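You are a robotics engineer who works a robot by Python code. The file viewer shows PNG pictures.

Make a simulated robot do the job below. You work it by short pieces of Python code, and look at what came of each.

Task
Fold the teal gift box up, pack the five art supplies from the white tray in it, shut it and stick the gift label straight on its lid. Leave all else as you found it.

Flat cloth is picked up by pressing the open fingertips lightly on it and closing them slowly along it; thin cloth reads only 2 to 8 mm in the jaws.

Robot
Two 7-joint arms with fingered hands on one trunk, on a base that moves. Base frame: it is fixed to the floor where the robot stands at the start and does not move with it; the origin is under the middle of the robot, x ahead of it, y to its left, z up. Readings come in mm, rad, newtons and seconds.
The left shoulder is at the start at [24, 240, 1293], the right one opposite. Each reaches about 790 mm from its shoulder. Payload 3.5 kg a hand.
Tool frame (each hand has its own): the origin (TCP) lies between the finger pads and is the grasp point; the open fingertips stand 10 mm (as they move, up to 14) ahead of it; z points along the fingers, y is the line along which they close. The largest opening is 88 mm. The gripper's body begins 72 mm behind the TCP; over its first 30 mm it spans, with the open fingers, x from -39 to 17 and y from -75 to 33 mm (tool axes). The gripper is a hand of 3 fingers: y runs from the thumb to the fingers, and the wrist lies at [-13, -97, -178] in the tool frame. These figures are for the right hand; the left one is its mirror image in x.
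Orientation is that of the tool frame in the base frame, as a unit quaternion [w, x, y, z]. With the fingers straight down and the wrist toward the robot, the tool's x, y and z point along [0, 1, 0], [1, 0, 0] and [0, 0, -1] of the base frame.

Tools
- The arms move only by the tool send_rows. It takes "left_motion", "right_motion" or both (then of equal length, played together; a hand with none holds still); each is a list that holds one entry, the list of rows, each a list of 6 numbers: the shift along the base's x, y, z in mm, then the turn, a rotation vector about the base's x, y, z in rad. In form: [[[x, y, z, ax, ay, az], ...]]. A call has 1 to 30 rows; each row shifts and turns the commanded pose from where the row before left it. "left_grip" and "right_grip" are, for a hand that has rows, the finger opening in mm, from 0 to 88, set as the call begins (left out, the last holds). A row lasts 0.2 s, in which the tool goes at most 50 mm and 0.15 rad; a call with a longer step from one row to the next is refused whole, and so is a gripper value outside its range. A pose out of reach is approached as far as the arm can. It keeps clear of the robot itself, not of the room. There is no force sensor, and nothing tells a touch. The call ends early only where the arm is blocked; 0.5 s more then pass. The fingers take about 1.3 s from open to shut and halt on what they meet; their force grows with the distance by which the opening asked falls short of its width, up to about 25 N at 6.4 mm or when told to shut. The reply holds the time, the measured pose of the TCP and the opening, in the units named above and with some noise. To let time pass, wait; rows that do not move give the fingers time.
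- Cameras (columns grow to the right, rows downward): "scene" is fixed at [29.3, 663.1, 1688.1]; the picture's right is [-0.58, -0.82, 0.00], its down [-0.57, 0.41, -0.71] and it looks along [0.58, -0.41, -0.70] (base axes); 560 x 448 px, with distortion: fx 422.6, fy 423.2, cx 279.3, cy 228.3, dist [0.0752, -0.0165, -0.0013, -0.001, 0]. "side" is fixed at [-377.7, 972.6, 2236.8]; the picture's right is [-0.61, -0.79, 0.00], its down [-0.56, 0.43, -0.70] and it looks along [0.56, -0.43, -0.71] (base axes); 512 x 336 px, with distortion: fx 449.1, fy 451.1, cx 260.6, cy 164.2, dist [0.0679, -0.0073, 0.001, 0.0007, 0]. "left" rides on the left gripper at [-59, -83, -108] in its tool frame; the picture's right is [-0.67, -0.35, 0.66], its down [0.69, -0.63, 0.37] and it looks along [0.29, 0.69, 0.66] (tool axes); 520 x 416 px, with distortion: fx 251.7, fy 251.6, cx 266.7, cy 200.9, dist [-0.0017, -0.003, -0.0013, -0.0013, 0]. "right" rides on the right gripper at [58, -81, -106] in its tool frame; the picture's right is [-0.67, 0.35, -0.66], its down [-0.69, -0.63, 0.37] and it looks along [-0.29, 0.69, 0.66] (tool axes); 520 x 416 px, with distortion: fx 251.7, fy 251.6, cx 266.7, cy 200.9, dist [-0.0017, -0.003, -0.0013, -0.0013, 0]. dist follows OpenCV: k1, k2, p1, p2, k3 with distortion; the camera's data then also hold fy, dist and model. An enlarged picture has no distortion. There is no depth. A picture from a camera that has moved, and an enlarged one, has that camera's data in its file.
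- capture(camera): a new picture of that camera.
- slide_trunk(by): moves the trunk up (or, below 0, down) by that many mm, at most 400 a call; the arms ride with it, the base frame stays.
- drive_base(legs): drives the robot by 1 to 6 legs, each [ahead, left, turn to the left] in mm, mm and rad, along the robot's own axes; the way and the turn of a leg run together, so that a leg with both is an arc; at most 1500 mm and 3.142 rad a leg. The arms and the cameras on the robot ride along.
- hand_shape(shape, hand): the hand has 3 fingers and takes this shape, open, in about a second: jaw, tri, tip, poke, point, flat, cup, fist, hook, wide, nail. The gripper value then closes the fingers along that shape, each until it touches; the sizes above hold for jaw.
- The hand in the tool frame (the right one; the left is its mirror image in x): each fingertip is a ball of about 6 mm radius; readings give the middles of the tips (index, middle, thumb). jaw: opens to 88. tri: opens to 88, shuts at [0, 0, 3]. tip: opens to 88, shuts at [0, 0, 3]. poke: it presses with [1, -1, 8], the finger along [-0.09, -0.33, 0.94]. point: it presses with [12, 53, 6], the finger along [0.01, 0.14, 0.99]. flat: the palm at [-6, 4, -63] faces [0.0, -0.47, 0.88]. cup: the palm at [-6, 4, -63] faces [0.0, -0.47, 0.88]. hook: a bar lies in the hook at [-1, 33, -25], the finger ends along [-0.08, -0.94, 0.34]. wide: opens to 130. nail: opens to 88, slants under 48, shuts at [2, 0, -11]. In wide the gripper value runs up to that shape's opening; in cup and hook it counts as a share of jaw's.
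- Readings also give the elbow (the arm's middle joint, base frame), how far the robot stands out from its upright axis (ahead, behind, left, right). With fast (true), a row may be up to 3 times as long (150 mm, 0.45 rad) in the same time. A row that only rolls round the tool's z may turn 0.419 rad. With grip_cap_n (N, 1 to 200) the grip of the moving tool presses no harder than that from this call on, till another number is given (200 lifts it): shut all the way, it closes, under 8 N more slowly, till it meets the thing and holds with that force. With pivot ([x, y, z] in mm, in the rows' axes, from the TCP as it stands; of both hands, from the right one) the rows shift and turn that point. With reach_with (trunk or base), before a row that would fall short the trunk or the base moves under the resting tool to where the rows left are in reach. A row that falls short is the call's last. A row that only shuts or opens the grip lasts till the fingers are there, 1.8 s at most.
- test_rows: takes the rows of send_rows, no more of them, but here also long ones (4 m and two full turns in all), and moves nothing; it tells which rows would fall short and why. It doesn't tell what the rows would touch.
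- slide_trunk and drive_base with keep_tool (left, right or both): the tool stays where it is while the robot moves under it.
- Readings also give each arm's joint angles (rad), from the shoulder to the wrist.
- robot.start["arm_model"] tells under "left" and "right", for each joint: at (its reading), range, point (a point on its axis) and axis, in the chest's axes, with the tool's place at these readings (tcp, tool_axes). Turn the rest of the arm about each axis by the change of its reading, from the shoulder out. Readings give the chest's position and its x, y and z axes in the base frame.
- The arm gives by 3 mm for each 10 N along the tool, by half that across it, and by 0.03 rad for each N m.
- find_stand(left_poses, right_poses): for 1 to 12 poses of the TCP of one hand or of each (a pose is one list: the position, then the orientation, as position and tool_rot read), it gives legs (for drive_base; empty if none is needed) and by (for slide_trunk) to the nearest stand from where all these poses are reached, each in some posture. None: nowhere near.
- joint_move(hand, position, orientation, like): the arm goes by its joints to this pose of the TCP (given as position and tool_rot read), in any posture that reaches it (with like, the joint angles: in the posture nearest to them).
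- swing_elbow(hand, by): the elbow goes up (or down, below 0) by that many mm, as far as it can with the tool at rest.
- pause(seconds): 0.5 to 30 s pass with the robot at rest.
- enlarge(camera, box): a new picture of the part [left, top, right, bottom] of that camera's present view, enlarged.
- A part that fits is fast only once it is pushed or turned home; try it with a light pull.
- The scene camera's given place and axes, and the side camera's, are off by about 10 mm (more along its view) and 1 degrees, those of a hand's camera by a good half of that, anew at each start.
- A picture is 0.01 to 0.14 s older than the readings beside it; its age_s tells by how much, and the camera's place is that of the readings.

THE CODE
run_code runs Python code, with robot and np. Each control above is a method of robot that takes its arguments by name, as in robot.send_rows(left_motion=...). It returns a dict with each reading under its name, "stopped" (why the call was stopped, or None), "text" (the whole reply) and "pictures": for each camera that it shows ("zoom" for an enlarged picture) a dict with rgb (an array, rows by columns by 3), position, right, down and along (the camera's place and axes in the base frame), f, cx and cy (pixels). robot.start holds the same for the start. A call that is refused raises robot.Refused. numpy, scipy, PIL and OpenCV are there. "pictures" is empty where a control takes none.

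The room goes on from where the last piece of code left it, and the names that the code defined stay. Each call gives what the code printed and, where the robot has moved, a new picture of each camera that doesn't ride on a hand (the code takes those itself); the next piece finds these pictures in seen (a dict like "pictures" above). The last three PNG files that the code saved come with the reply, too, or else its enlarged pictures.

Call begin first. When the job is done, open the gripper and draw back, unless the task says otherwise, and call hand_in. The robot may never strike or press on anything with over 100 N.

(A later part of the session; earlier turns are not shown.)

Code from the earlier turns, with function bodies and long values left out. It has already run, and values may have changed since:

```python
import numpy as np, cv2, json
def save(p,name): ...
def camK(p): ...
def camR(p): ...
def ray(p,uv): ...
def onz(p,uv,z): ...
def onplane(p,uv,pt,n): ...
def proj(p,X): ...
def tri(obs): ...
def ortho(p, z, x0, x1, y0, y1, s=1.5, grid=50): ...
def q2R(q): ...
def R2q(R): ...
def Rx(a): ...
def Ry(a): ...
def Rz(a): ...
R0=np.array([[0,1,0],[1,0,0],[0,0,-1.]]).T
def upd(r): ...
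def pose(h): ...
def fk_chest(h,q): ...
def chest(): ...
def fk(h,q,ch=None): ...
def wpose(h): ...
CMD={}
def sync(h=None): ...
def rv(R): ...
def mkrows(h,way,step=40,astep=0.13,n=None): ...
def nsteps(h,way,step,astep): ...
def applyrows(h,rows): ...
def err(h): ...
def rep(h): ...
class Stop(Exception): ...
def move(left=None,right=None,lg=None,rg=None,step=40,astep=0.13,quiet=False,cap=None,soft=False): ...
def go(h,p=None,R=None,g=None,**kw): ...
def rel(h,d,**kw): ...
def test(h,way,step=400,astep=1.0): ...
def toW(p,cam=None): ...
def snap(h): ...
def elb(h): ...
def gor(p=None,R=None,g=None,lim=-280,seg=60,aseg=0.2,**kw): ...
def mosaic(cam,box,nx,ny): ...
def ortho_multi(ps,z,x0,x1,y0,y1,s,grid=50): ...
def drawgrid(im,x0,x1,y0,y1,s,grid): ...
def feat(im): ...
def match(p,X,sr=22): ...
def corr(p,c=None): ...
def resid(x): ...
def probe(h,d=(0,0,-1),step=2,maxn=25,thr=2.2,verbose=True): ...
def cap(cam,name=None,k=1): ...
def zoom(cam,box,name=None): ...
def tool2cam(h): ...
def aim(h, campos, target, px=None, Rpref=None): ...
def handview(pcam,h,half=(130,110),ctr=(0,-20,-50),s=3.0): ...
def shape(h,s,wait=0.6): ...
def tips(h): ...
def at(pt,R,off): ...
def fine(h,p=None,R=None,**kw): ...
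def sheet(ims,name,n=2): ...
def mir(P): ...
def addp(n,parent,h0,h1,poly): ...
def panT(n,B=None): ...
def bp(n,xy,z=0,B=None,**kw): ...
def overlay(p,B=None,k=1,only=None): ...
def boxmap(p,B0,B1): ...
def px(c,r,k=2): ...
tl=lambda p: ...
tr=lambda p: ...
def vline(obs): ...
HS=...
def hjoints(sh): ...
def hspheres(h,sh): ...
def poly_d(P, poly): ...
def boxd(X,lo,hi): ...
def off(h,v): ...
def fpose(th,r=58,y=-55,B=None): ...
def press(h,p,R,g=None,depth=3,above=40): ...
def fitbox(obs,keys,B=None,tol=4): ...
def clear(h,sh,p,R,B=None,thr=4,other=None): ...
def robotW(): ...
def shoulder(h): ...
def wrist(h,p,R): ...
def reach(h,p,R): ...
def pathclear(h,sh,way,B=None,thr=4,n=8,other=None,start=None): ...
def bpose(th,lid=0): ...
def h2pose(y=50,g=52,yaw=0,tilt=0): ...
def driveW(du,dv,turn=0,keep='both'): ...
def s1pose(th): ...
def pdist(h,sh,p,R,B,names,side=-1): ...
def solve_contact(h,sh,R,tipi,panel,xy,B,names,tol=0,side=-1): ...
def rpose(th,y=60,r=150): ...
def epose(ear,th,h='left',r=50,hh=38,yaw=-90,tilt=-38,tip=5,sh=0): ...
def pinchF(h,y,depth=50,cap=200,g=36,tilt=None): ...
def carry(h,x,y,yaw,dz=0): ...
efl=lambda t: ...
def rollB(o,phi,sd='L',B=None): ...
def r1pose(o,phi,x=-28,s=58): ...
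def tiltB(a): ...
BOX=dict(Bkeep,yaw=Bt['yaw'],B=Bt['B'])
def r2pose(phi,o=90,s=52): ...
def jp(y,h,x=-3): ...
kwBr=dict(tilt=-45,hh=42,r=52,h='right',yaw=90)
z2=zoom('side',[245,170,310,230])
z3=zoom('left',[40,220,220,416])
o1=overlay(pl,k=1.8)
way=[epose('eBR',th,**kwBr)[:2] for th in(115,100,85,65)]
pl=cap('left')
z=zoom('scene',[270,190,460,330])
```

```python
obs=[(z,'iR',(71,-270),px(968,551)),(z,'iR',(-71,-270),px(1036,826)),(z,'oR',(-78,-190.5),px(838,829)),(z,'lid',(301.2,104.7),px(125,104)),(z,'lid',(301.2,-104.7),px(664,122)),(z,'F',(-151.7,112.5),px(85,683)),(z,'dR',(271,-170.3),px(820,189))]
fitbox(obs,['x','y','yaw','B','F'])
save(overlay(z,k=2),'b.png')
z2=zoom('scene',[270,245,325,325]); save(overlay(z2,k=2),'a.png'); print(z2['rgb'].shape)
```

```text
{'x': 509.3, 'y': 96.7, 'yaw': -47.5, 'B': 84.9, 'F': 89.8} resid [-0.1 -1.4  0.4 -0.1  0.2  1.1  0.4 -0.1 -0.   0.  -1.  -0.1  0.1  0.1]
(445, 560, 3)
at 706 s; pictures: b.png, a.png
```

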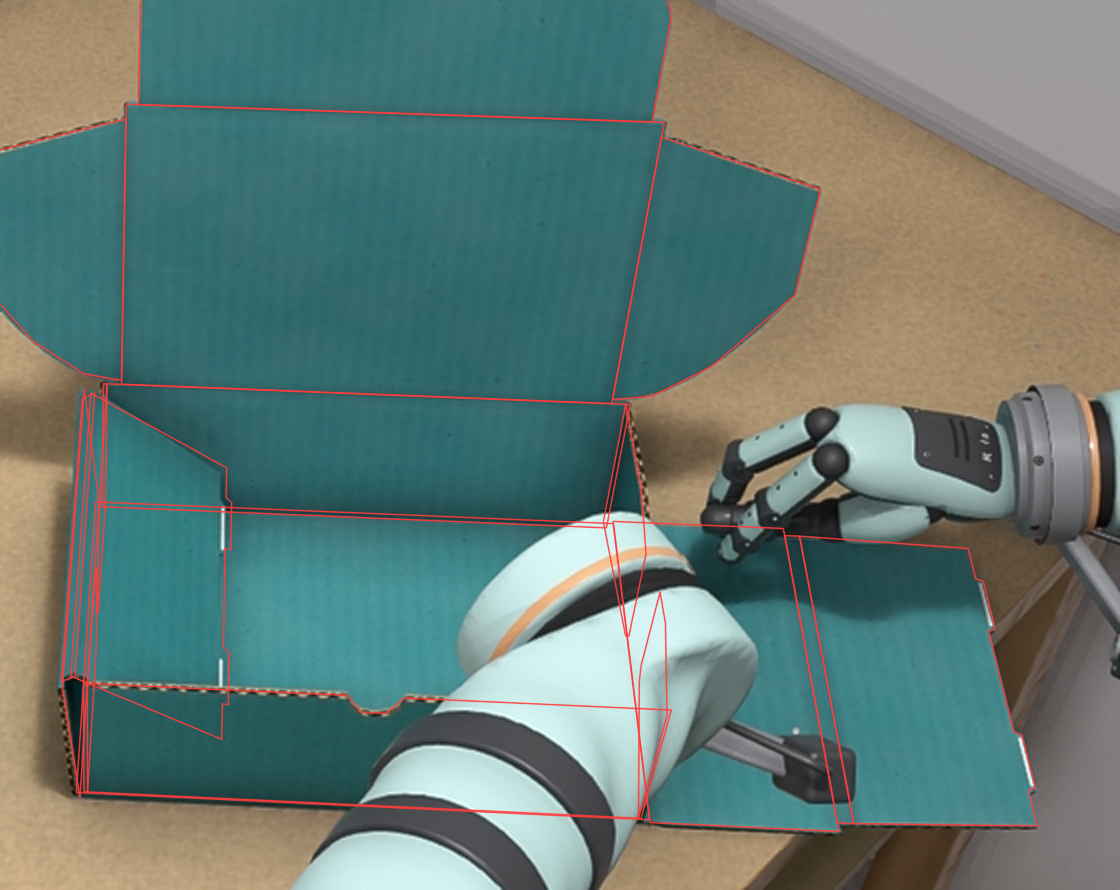

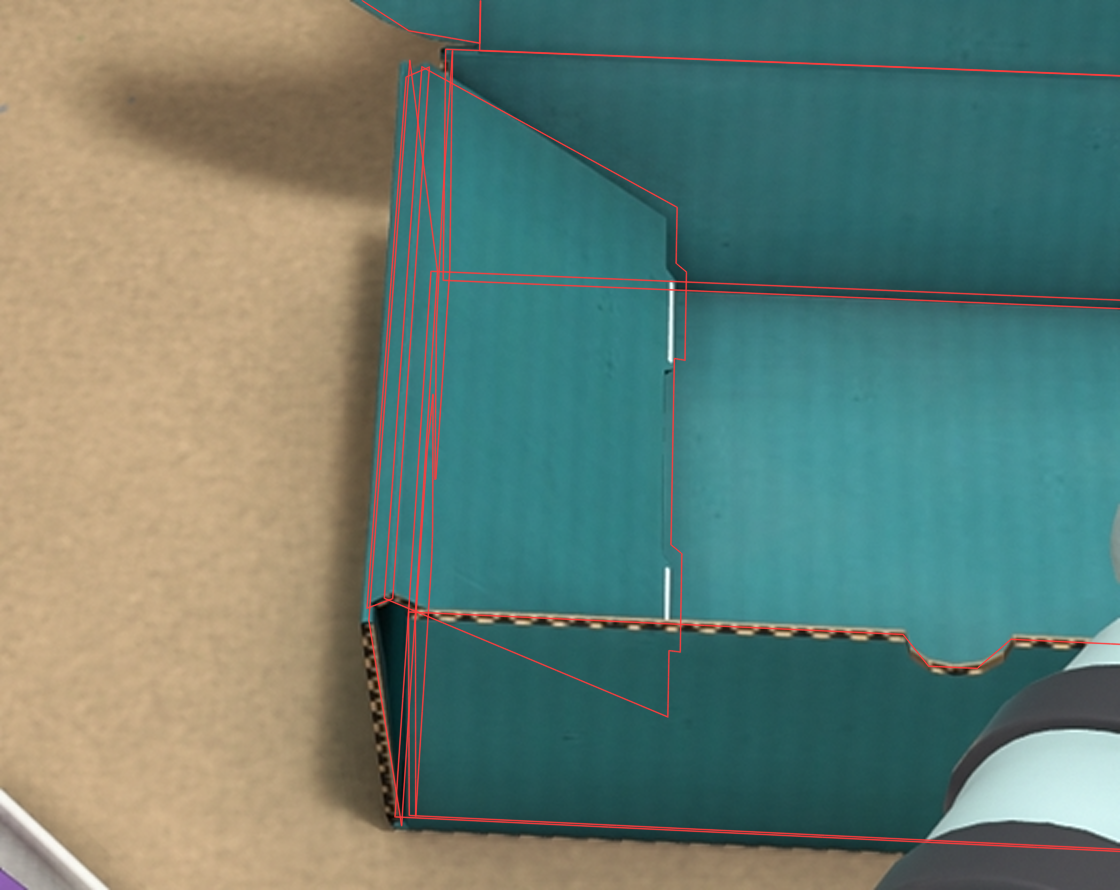

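```python
BOX.update(oL=85,sL=58,iL=75,eBR=90)
ex=Rz(BOX['yaw'])@np.array([1,0,0.]); ey=Rz(BOX['yaw'])@np.array([0,1,0.])
Rv=Rz(BOX['yaw']+80)@Ry(-15)@R0
pv=bp('base',(55,-290))+[0,0,55]
way=[(pv,Rv)]
print(pv,reach('right',pv,Rv),wrist('right',pv,Rv),pathclear('right',0,way,other=(0,*CMD['left']),thr=6))
gor(pv,Rv)
pr=cap('right'); save(overlay(pr,k=2),'b.png')
ims=[]
for n,xy in(('iR',(-40,-271)),('iR',(40,-271)),('base',(40,-108)),('base',(-40,-108))):
    uv=proj(pr,bp(n,xy)); print(uv)
    if 40<uv[0]<480 and 32<uv[1]<384: ims.append(cv2.resize(zoom('right',[uv[0]-40,uv[1]-32,uv[0]+40,uv[1]+32])['rgb'],None,fx=1.6,fy=1.6))
if ims: sheet(ims,'a.png')
```

```text
[ 332.65 -139.77  858.  ] 342 [ 221.76 -225.83 1004.83] {}
elbow out [ -43.52 -301.61  924.1 ]
-> [ -27.97 -188.75  864.8 ]
right: p=[ 332.94 -142.94  857.2 ] err=[ 0.29 -3.17 -0.8 ] rot=[-0.16 -0.01  0.37] w=0.2 elbow=[ -27.97 -188.75  864.8 ] q=[0.176, 0.244, 0.265, 2.094, 1.333, -1.716, -0.04]
[ 96.83 182.34]
[199.32 247.14]
[233.06 148.28]
[180.14 100.5 ]
at 717 s; pictures: scene, side, b.png, a.png
```

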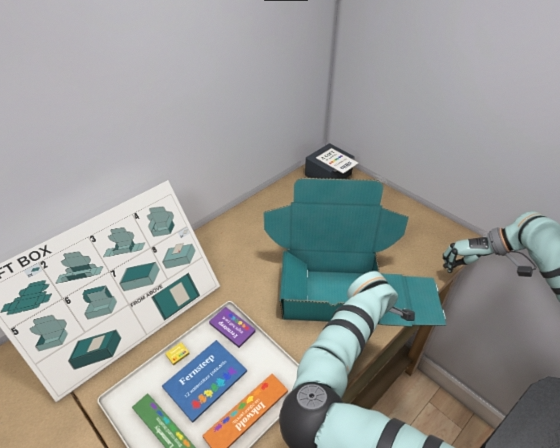

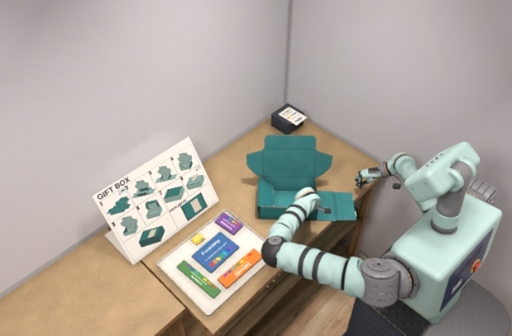

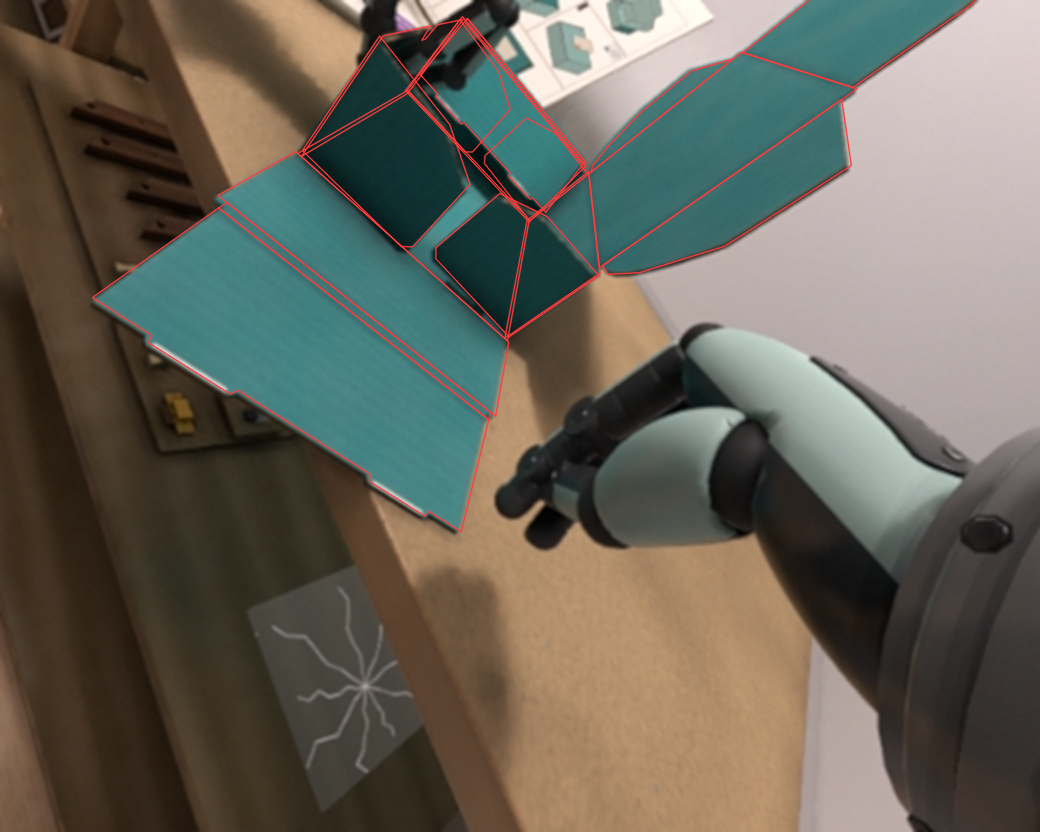

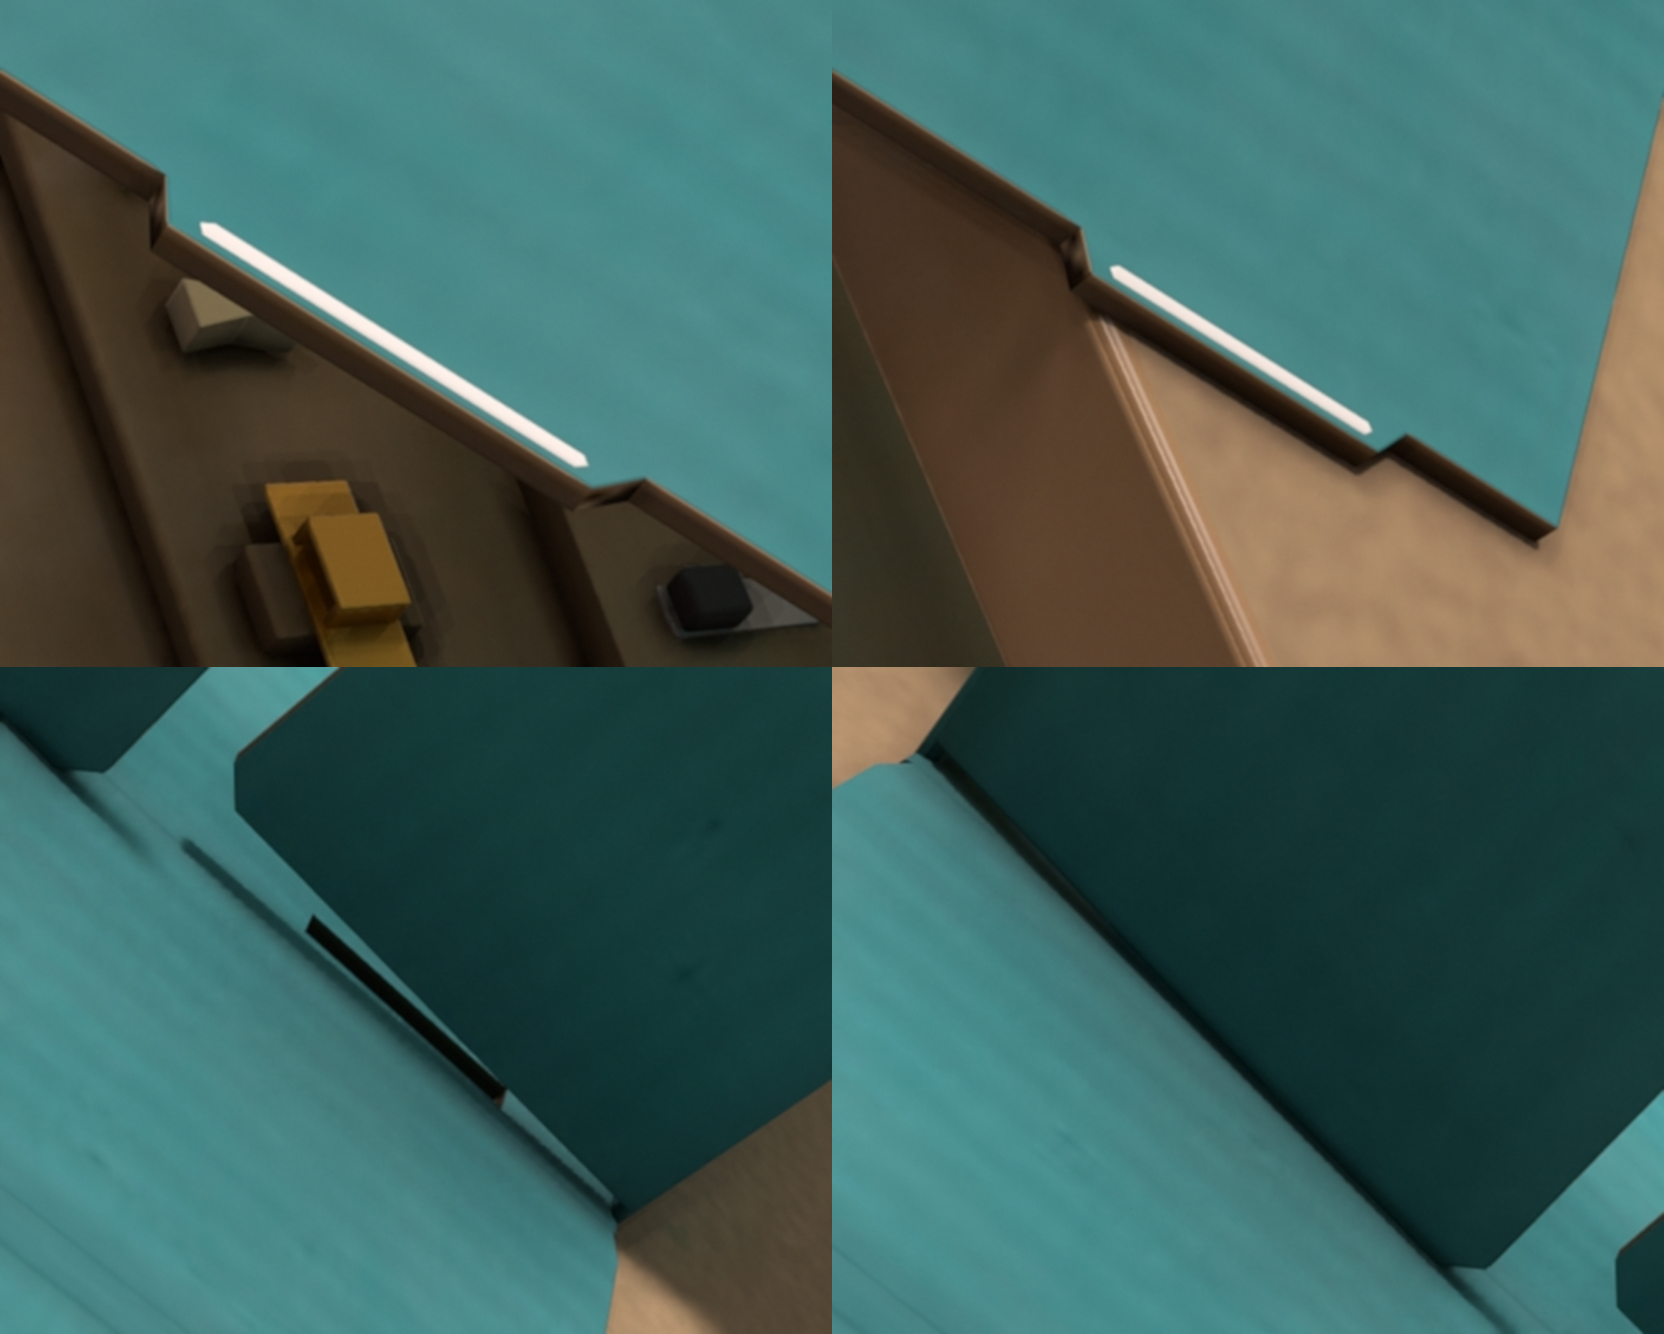

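```python
go('left',g=36,quiet=True); rel('left',[0,0,45],quiet=True)
pP,Rp=pinchF('left',18,depth=42)
rel('left',[0,0,-2],step=2)
def r1R(o,phi,x=-35,s=50,pitch=None):
    pitch=np.interp(o+phi,[0,40,90,150,200],[-22,-18,-10,5,22]) if pitch is None else pitch
    R=Rz(BOX['yaw']+90)@Ry(pitch)@R0; B=rollB(o,phi,'R')
    return solve_contact('right','flat',R,8,'iR',(x,-197-s),B,['iR']),R,B
def r2R(phi,o=90,s=52):
    pitch=np.interp(phi,[100,120,145,170,185],[18.5,30,45,57,60]); x=np.interp(phi,[100,125],[-33,-4])
    R=Rz(BOX['yaw']+90)@Ry(pitch)@R0; B=rollB(o,phi,'R')
    return solve_contact('right','flat',R,8,'iR',(x,-197-s),B,['iR']),R,B
print(HS['flat'])
for o,phi in((0,0),(10,0),(20,5),(35,15),(50,25),(65,25),(78,25),(90,25),(90,50),(90,75),(90,100)):
    p,R,B=r1R(o,phi); print(o,phi,p.round(0),reach('right',p,R),wrist('right',p,R).round(0),clear('right','flat',p,R,B,thr=3,other=(0,*CMD['left'])))
for phi in(110,125,145,160):
    p,R,B=r2R(phi); print(phi,p.round(0),reach('right',p,R),wrist('right',p,R).round(0),clear('right','flat',p,R,B,thr=3,other=(0,*CMD['left'])))
z=zoom('scene',[270,190,460,330]); save(overlay(z,k=2),'b.png')
```

```text
left: p=[474.87 170.21 895.2 ] err=[ 4.33  4.57 -3.3 ] rot=[-0.04  0.03  0.2 ] w=33.3 elbow=[ 255.29  482.3  1127.4 ] q=[1.389, 0.824, -1.332, 1.546, 1.487, -0.892, 0.581]
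pinch [[-3.9, 4.1, 3.9], [8.9, 4.7, 3.7], [0.3, -6.2, 3.4]] (array([-2.04, -2.94, -1.7 ]), array([-0.04,  0.03,  0.2 ]))
left: p=[468.36 162.33 832.3 ] err=[-2.28 -3.2  -0.2 ] rot=[-0.   -0.08  0.2 ] w=0.0 elbow=[ 250.39  472.45 1095.3 ] q=[1.286, 0.742, -1.354, 1.473, 1.339, -0.803, 0.579]
[(25, 5, -60), (31, 33, -45), (34.5, 48, -38), (8, 50, -38), (9, 66, -24), (10, 78, -16.5), (-9, 60, -44), (-9, 78, -29), (-9, 88.4, -16)]
0 0 [241. -89. 733.] 367 [ 135. -204.  862.] {'md2-iR': 0.0}
10 0 [240. -90. 763.] 342 [ 135. -204.  894.] {'md2-iR': -0.0, 'mdTip-iR': 1.9}
20 5 [244. -87. 797.] 316 [ 142. -198.  933.] {'md2-iR': 0.0, 'mdTip-iR': 0.5}
35 15 [259. -73. 843.] 291 [ 162. -179.  986.] {'mdTip-iR': 0.0}
50 25 [282. -52. 877.] 289 [ 192. -152. 1030.] {'mdTip-iR': -0.0}
65 25 [303. -32. 895.] 301 [ 219. -127. 1053.] {'mdTip-iR': 0.0}
78 25 [324. -14. 905.] 321 [ 246. -103. 1071.] {'mdTip-iR': 0.0}
90 25 [343.   4. 909.] 345 [ 272.  -79. 1080.] {'mdTip-iR': 0.0}
90 50 [357.  17. 906.] 375 [ 300.  -53. 1088.] {'mdTip-iR': 0.0}
90 75 [367.  26. 898.] 406 [ 328.  -27. 1090.] {'mdTip-iR': 0.0}
90 100 [371.  30. 888.] 436 [ 354.   -4. 1088.] {'ixTip-iR': 2.0, 'mdTip-iR': 0.0}
110 [382.  21. 887.] 462 [ 380.    1. 1090.] {'ixTip-iR': 1.3, 'mdTip-iR': -0.0}
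125 [394.   8. 888.] 497 [ 414.    9. 1090.] {'ixTip-iR': 0.1, 'mdTip-iR': 0.0}
145 [393.   8. 890.] 533 [ 444.   37. 1085.] {'ixTip-iR': -0.0, 'mdTip-iR': 1.3}
160 [391.   6. 891.] 553 [ 460.   51. 1077.] {'ix2-iR': 3.0, 'ixTip-iR': -0.0, 'mdTip-iR': 2.7}
at 732 s; pictures: scene, side, b.png
```

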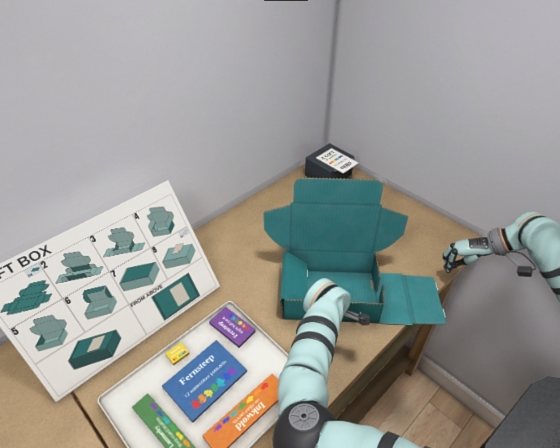

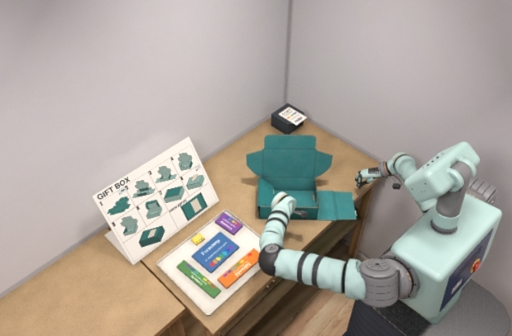

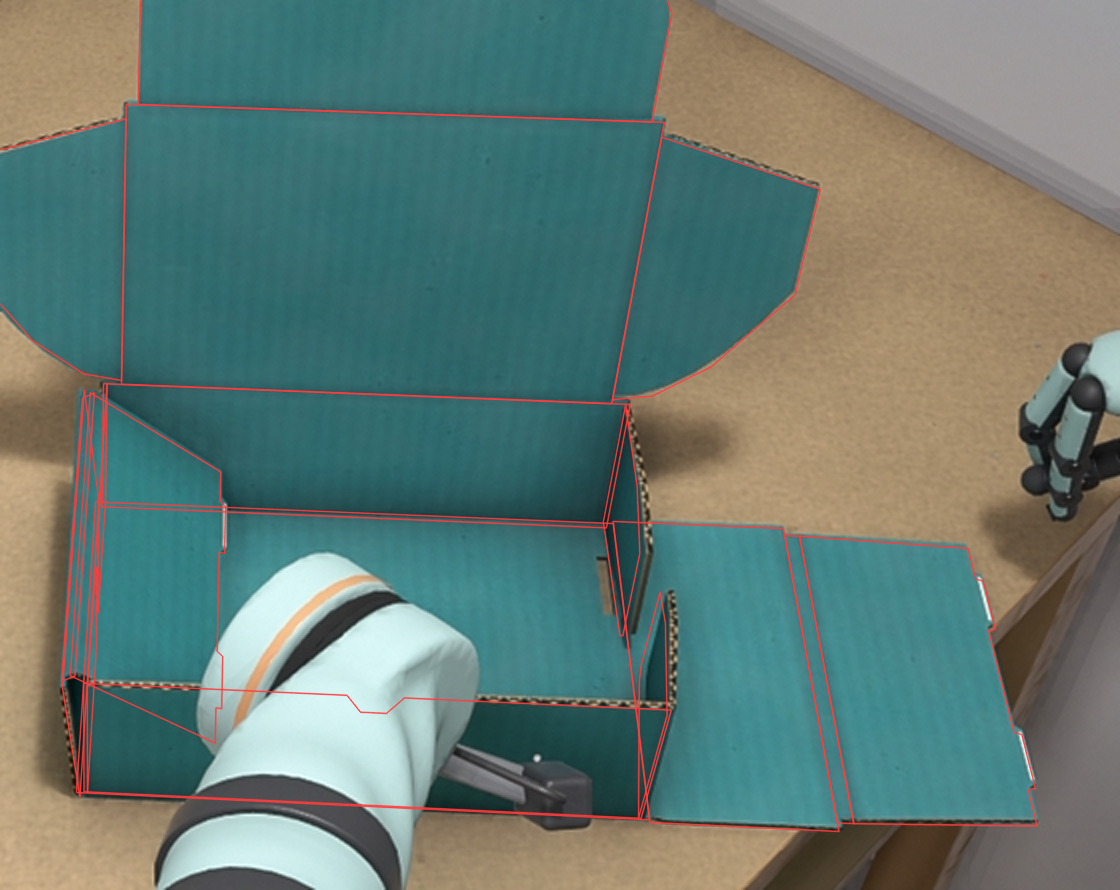

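```python
p0,Ra,_=r1R(0,0)
st=p0-ey*60+[0,0,-4]
way=[(np.array([235,-150,850.]),Ra),(st,Ra)]
print([reach('right',*w) for w in way],pathclear('right',0,way,other=(0,*CMD['left']),thr=8))
print(pathclear('right','flat',[(p0-[0,0,6],Ra)],start=(st,Ra),thr=8))
print(test('right',way+[(p0,Ra)])[:120])
gor(*way[0]); gor(*way[1]); shape('right','flat'); fine('right',p0-[0,0,6],Ra); print(tips('right'))
pl=cap('left'); pr=cap('right'); sheet([overlay(pl,k=1.8),overlay(pr,k=1.8)],'a.png')
```

```text
[304, 362] {}
{'md2-iR': 5.9, 'md1-iR': 6.8}
every row is in reach
right fingertips at the last pose, as now bent (base frame): [[247.0, -52.0, 730.0], [255.0, -62.0
right: p=[ 235.67 -149.81  850.9 ] err=[0.67 0.19 0.9 ] rot=[ 0.05 -0.15 -0.08] w=0.2 elbow=[-126.35 -190.48  868.1 ] q=[-0.136, 0.248, 0.389, 2.246, 1.689, -1.665, -0.342]
right: p=[ 194.78 -129.26  731.2 ] err=[-2.44  0.33  1.85] rot=[ 0.08 -0.05 -0.03] w=0.2 elbow=[-190.16 -167.62  882.3 ] q=[-0.342, 0.206, 0.202, 2.012, 1.595, -1.279, -0.867]
right: p=[240.47 -93.27 729.4 ] err=[-0.99 -4.21  2.05] rot=[ 0.17 -0.12  0.09] w=0.0 elbow=[-151.5  -171.51  869.4 ] q=[-0.225, 0.222, 0.068, 1.967, 1.428, -1.166, -0.768]
[[284.48 -35.78 773.3 ]
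 [303.72 -43.93 776.87]
 [239.57 -43.61 782.56]]
at 746 s; pictures: scene, side, a.png
```

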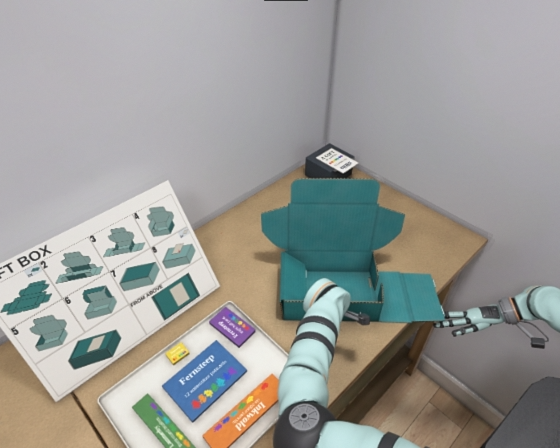

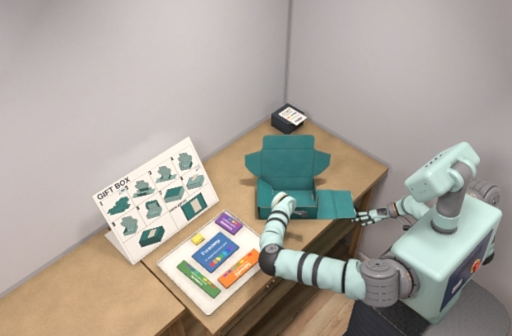

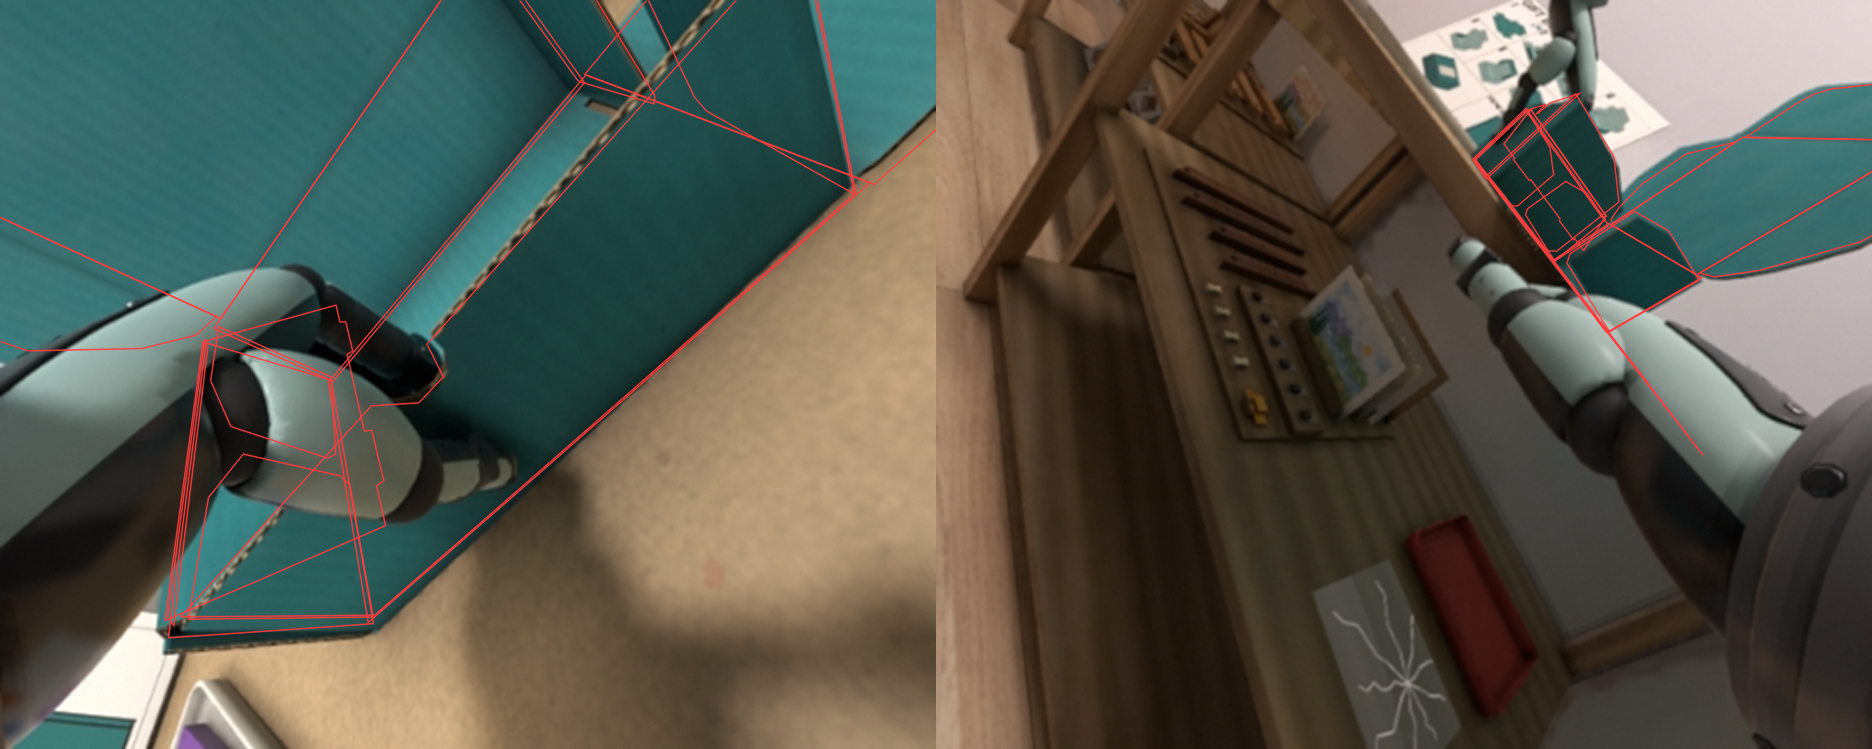

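```python
z=zoom('scene',[270,190,460,330]); save(overlay(z,k=2),'b.png'); rep('left')
```

```text
left: p=[468.16 162.36 832.3 ] err=[-2.48 -3.17 -0.2 ] rot=[-0.04  0.03  0.2 ] w=0.0 elbow=[ 252.48  469.69 1089.1 ] q=[1.286, 0.74, -1.353, 1.471, 1.342, -0.803, 0.576]
at 746 s; pictures: b.png
```

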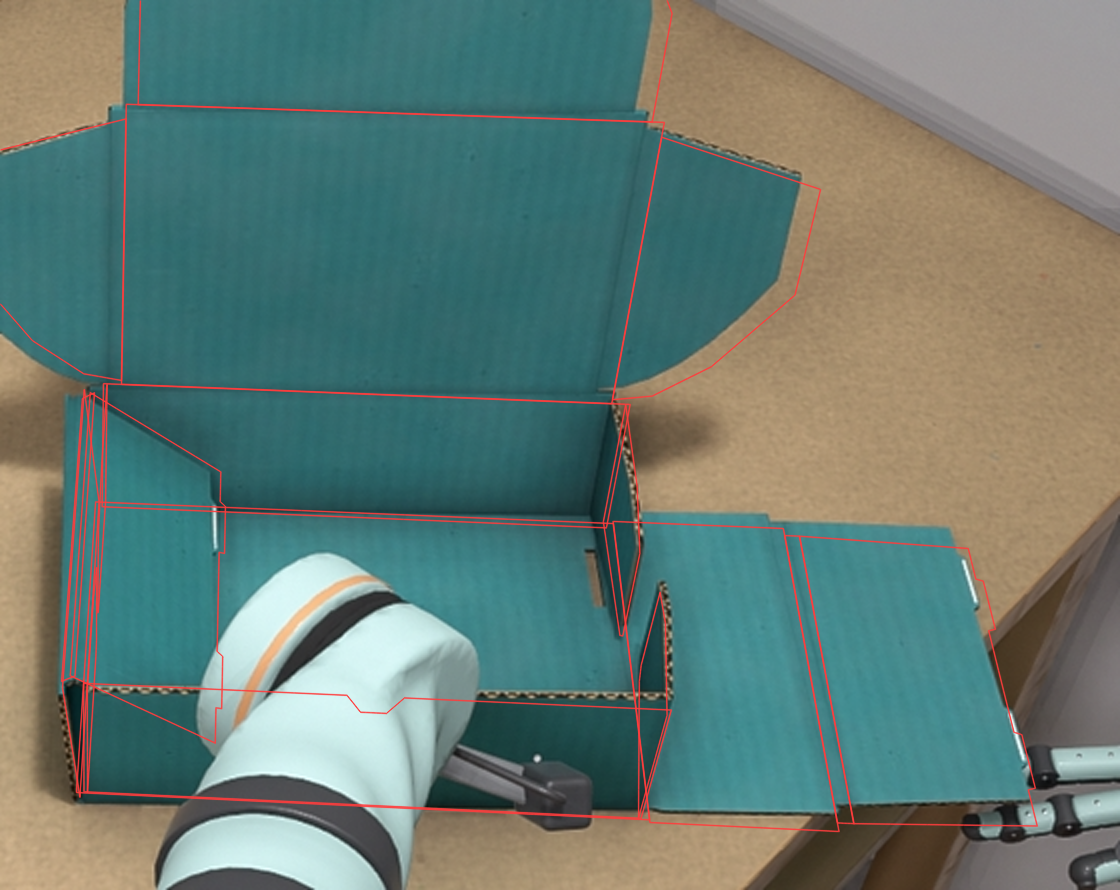

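```python
obs=[(z,'iR',(71,-270),px(948,528)),(z,'iR',(-71,-270),px(1029,800)),(z,'oR',(-78,-190.5),px(835,813)),(z,'lid',(301.2,104.7),px(111,106)),(z,'lid',(301.2,-104.7),px(648,112)),(z,'F',(-151.7,112.5),px(82,686)),(z,'dR',(271,-170.3),px(801,177))]
fitbox(obs,['x','y','yaw','B','F'])
way=[r1R(o,phi,x=-38)[:2] for o,phi in((0,0),(10,0),(20,5),(35,15))]
print(pathclear('right','flat',way[:1],thr=5))
move(right=way,step=8)
BOX.update(rollB(35,15,'R'))
z=zoom('scene',[270,190,460,330]); pr=cap('right'); sheet([overlay(z,k=1.65),overlay(pr,k=1.8)],'a.png')
```

```text
{'x': 513.0, 'y': 97.0, 'yaw': -45.6, 'B': 85.1, 'F': 89.8} resid [ 1.1 -0.3  0.   0.5 -0.4 -0.4 -0.4  0.3 -0.7  0.4  0.1  0.   0.4 -0.7]
{'md2-iR': 0.0, 'md1-iR': 3.8, 'mdTip-iR': 4.5}
right: p=[266.18 -74.76 839.8 ] err=[-0.1   4.06 -2.87] rot=[-0.25  0.12 -0.14] w=0.0 elbow=[ -92.5 -224.8  877.1] q=[-0.026, 0.401, 0.01, 2.257, 1.344, -1.47, -0.101]
at 750 s; pictures: scene, side, a.png
```

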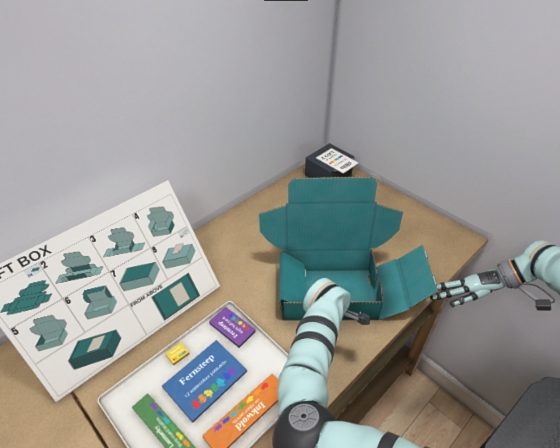

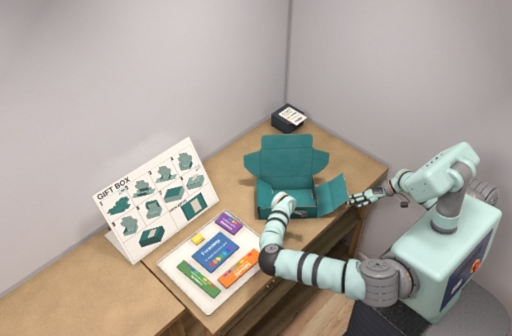

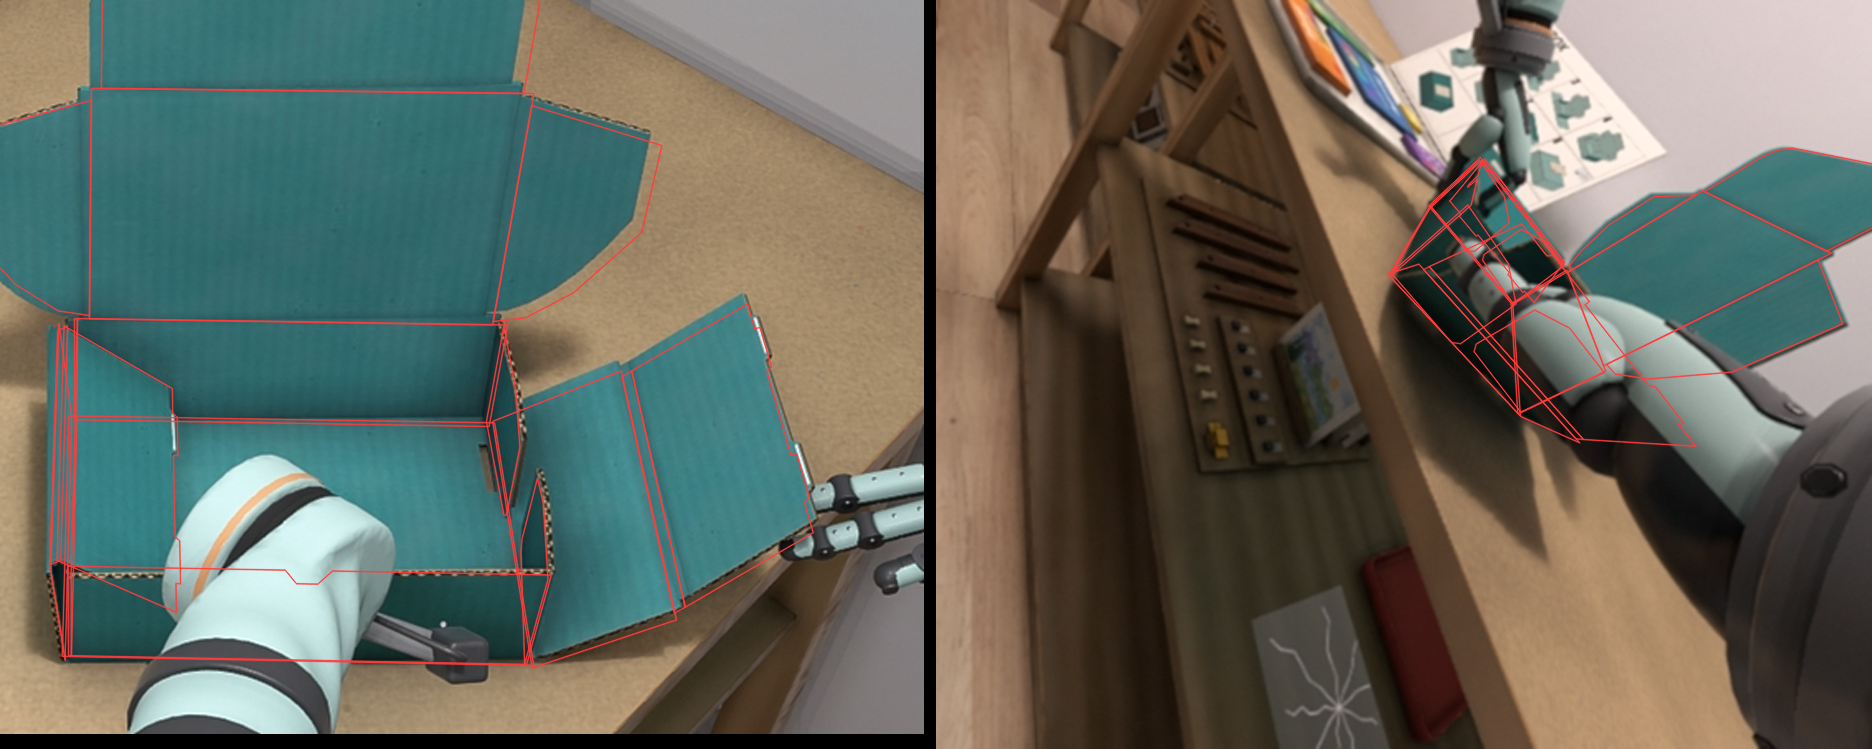

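```python
def turnB(d,about):
    c=np.array([BOX['x'],BOX['y'],0]); a=np.array([about[0],about[1],0]); c=a+Rz(d)@(c-a); BOX.update(x=c[0],y=c[1],yaw=BOX['yaw']+d)
turnB(1.3,CMD['left'][0])
ws=[r1R(o,phi,x=x) for o,phi,x in((50,22,-32),(65,25,-28),(78,25,-25),(88,25,-25))]
for p,R,B in ws: print(reach('right',p,R),clear('right','flat',p,R,B,thr=3,other=(0,*CMD['left'])))
move(right=[w[:2] for w in ws],step=8)
BOX.update(rollB(88,25,'R'))
z=zoom('scene',[270,190,460,330]); pl=cap('left'); sheet([overlay(z,k=1.65),overlay(pl,k=1.8)],'a.png')
```

```text
314 {'mdTip-iR': 0.0}
329 {'mdTip-iR': 0.0}
349 {'mdTip-iR': 0.0}
366 {'mdTip-iR': 0.0}
right: p=[355.55  -9.74 906.7 ] err=[-2.02  4.46 -2.19] rot=[-0.08 -0.07  0.35] w=0.0 elbow=[  86.82 -228.5   921.  ] q=[0.555, 0.466, -0.248, 2.049, 1.386, -1.836, 0.464]
at 754 s; pictures: scene, side, a.png
```

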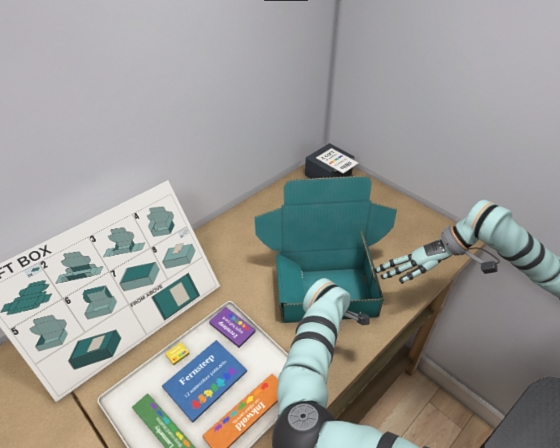

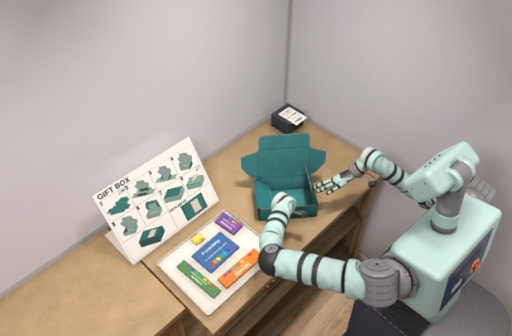

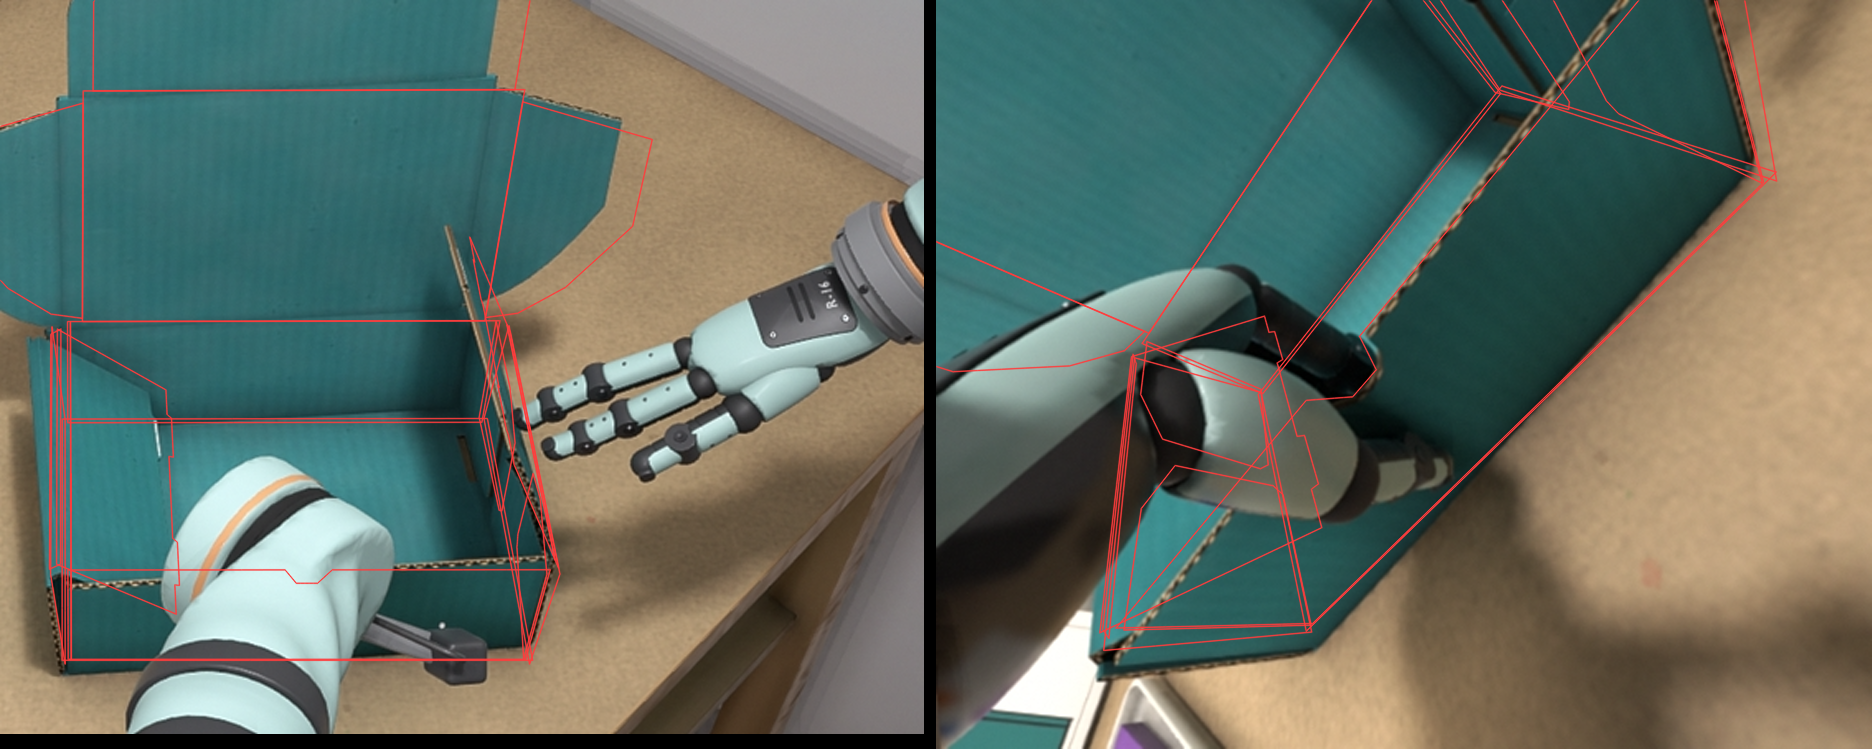

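```python
q=lambda c,r:px(c,r,1.65)
obs=[(z,'lid',(301.2,104.7),q(58,98)),(z,'lid',(301.2,-104.7),q(496,75)),(z,'F',(-151.7,112.5),q(68,583)),(z,'dR',(271,-170.3),q(621,120)),(z,'F',(-151.7,-112.5),q(549,556)),(z,'B',(151.7,112.5),q(48,329))]
fitbox(obs,['x','y','yaw','B'])
ws=[r1R(90,phi,x=-38,s=46) for phi in(30,45,60,75,90,100)]
for p,R,B in ws: print(p.round(0),reach('right',p,R),clear('right','flat',p,R,B,thr=3,other=(0,*CMD['left'])))
move(right=[w[:2] for w in ws],step=6)
BOX.update(rollB(90,100,'R'))
z=zoom('scene',[260,190,450,330]); pl=cap('left'); sheet([overlay(z,k=1.65),overlay(pl,k=1.8)],'a.png')
z2=zoom('scene',[345,270,405,325]); save(cv2.resize(z2['rgb'],None,fx=2,fy=2),'b.png')
```

```text
{'x': 517.9, 'y': 101.5, 'yaw': -40.3, 'B': 84.2} resid [ 0.6 -0.7  0.1  0.3  0.5  0.   0.4 -0.3 -1.1 -0.4 -0.4  1.2]
[363.  -8. 906.] 370 {'mdTip-iR': 0.0}
[371.   0. 905.] 384 {'mdTip-iR': 0.0}
[376.   7. 901.] 399 {'mdTip-iR': 0.0}
[381.  12. 897.] 416 {'mdTip-iR': 0.0}
[383.  16. 892.] 432 {'mdTip-iR': 0.0}
[384.  17. 889.] 442 {'ixTip-iR': 2.0, 'mdTip-iR': 0.0}
right: p=[384.73  21.07 887.  ] err=[ 0.53  4.55 -1.93] rot=[-0.17  0.03  0.14] w=0.0 elbow=[ 173.3  -190.05  975.1 ] q=[0.901, 0.417, -0.506, 1.667, 1.571, -2.143, 0.686]
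at 756 s; pictures: scene, side, a.png, b.png
```

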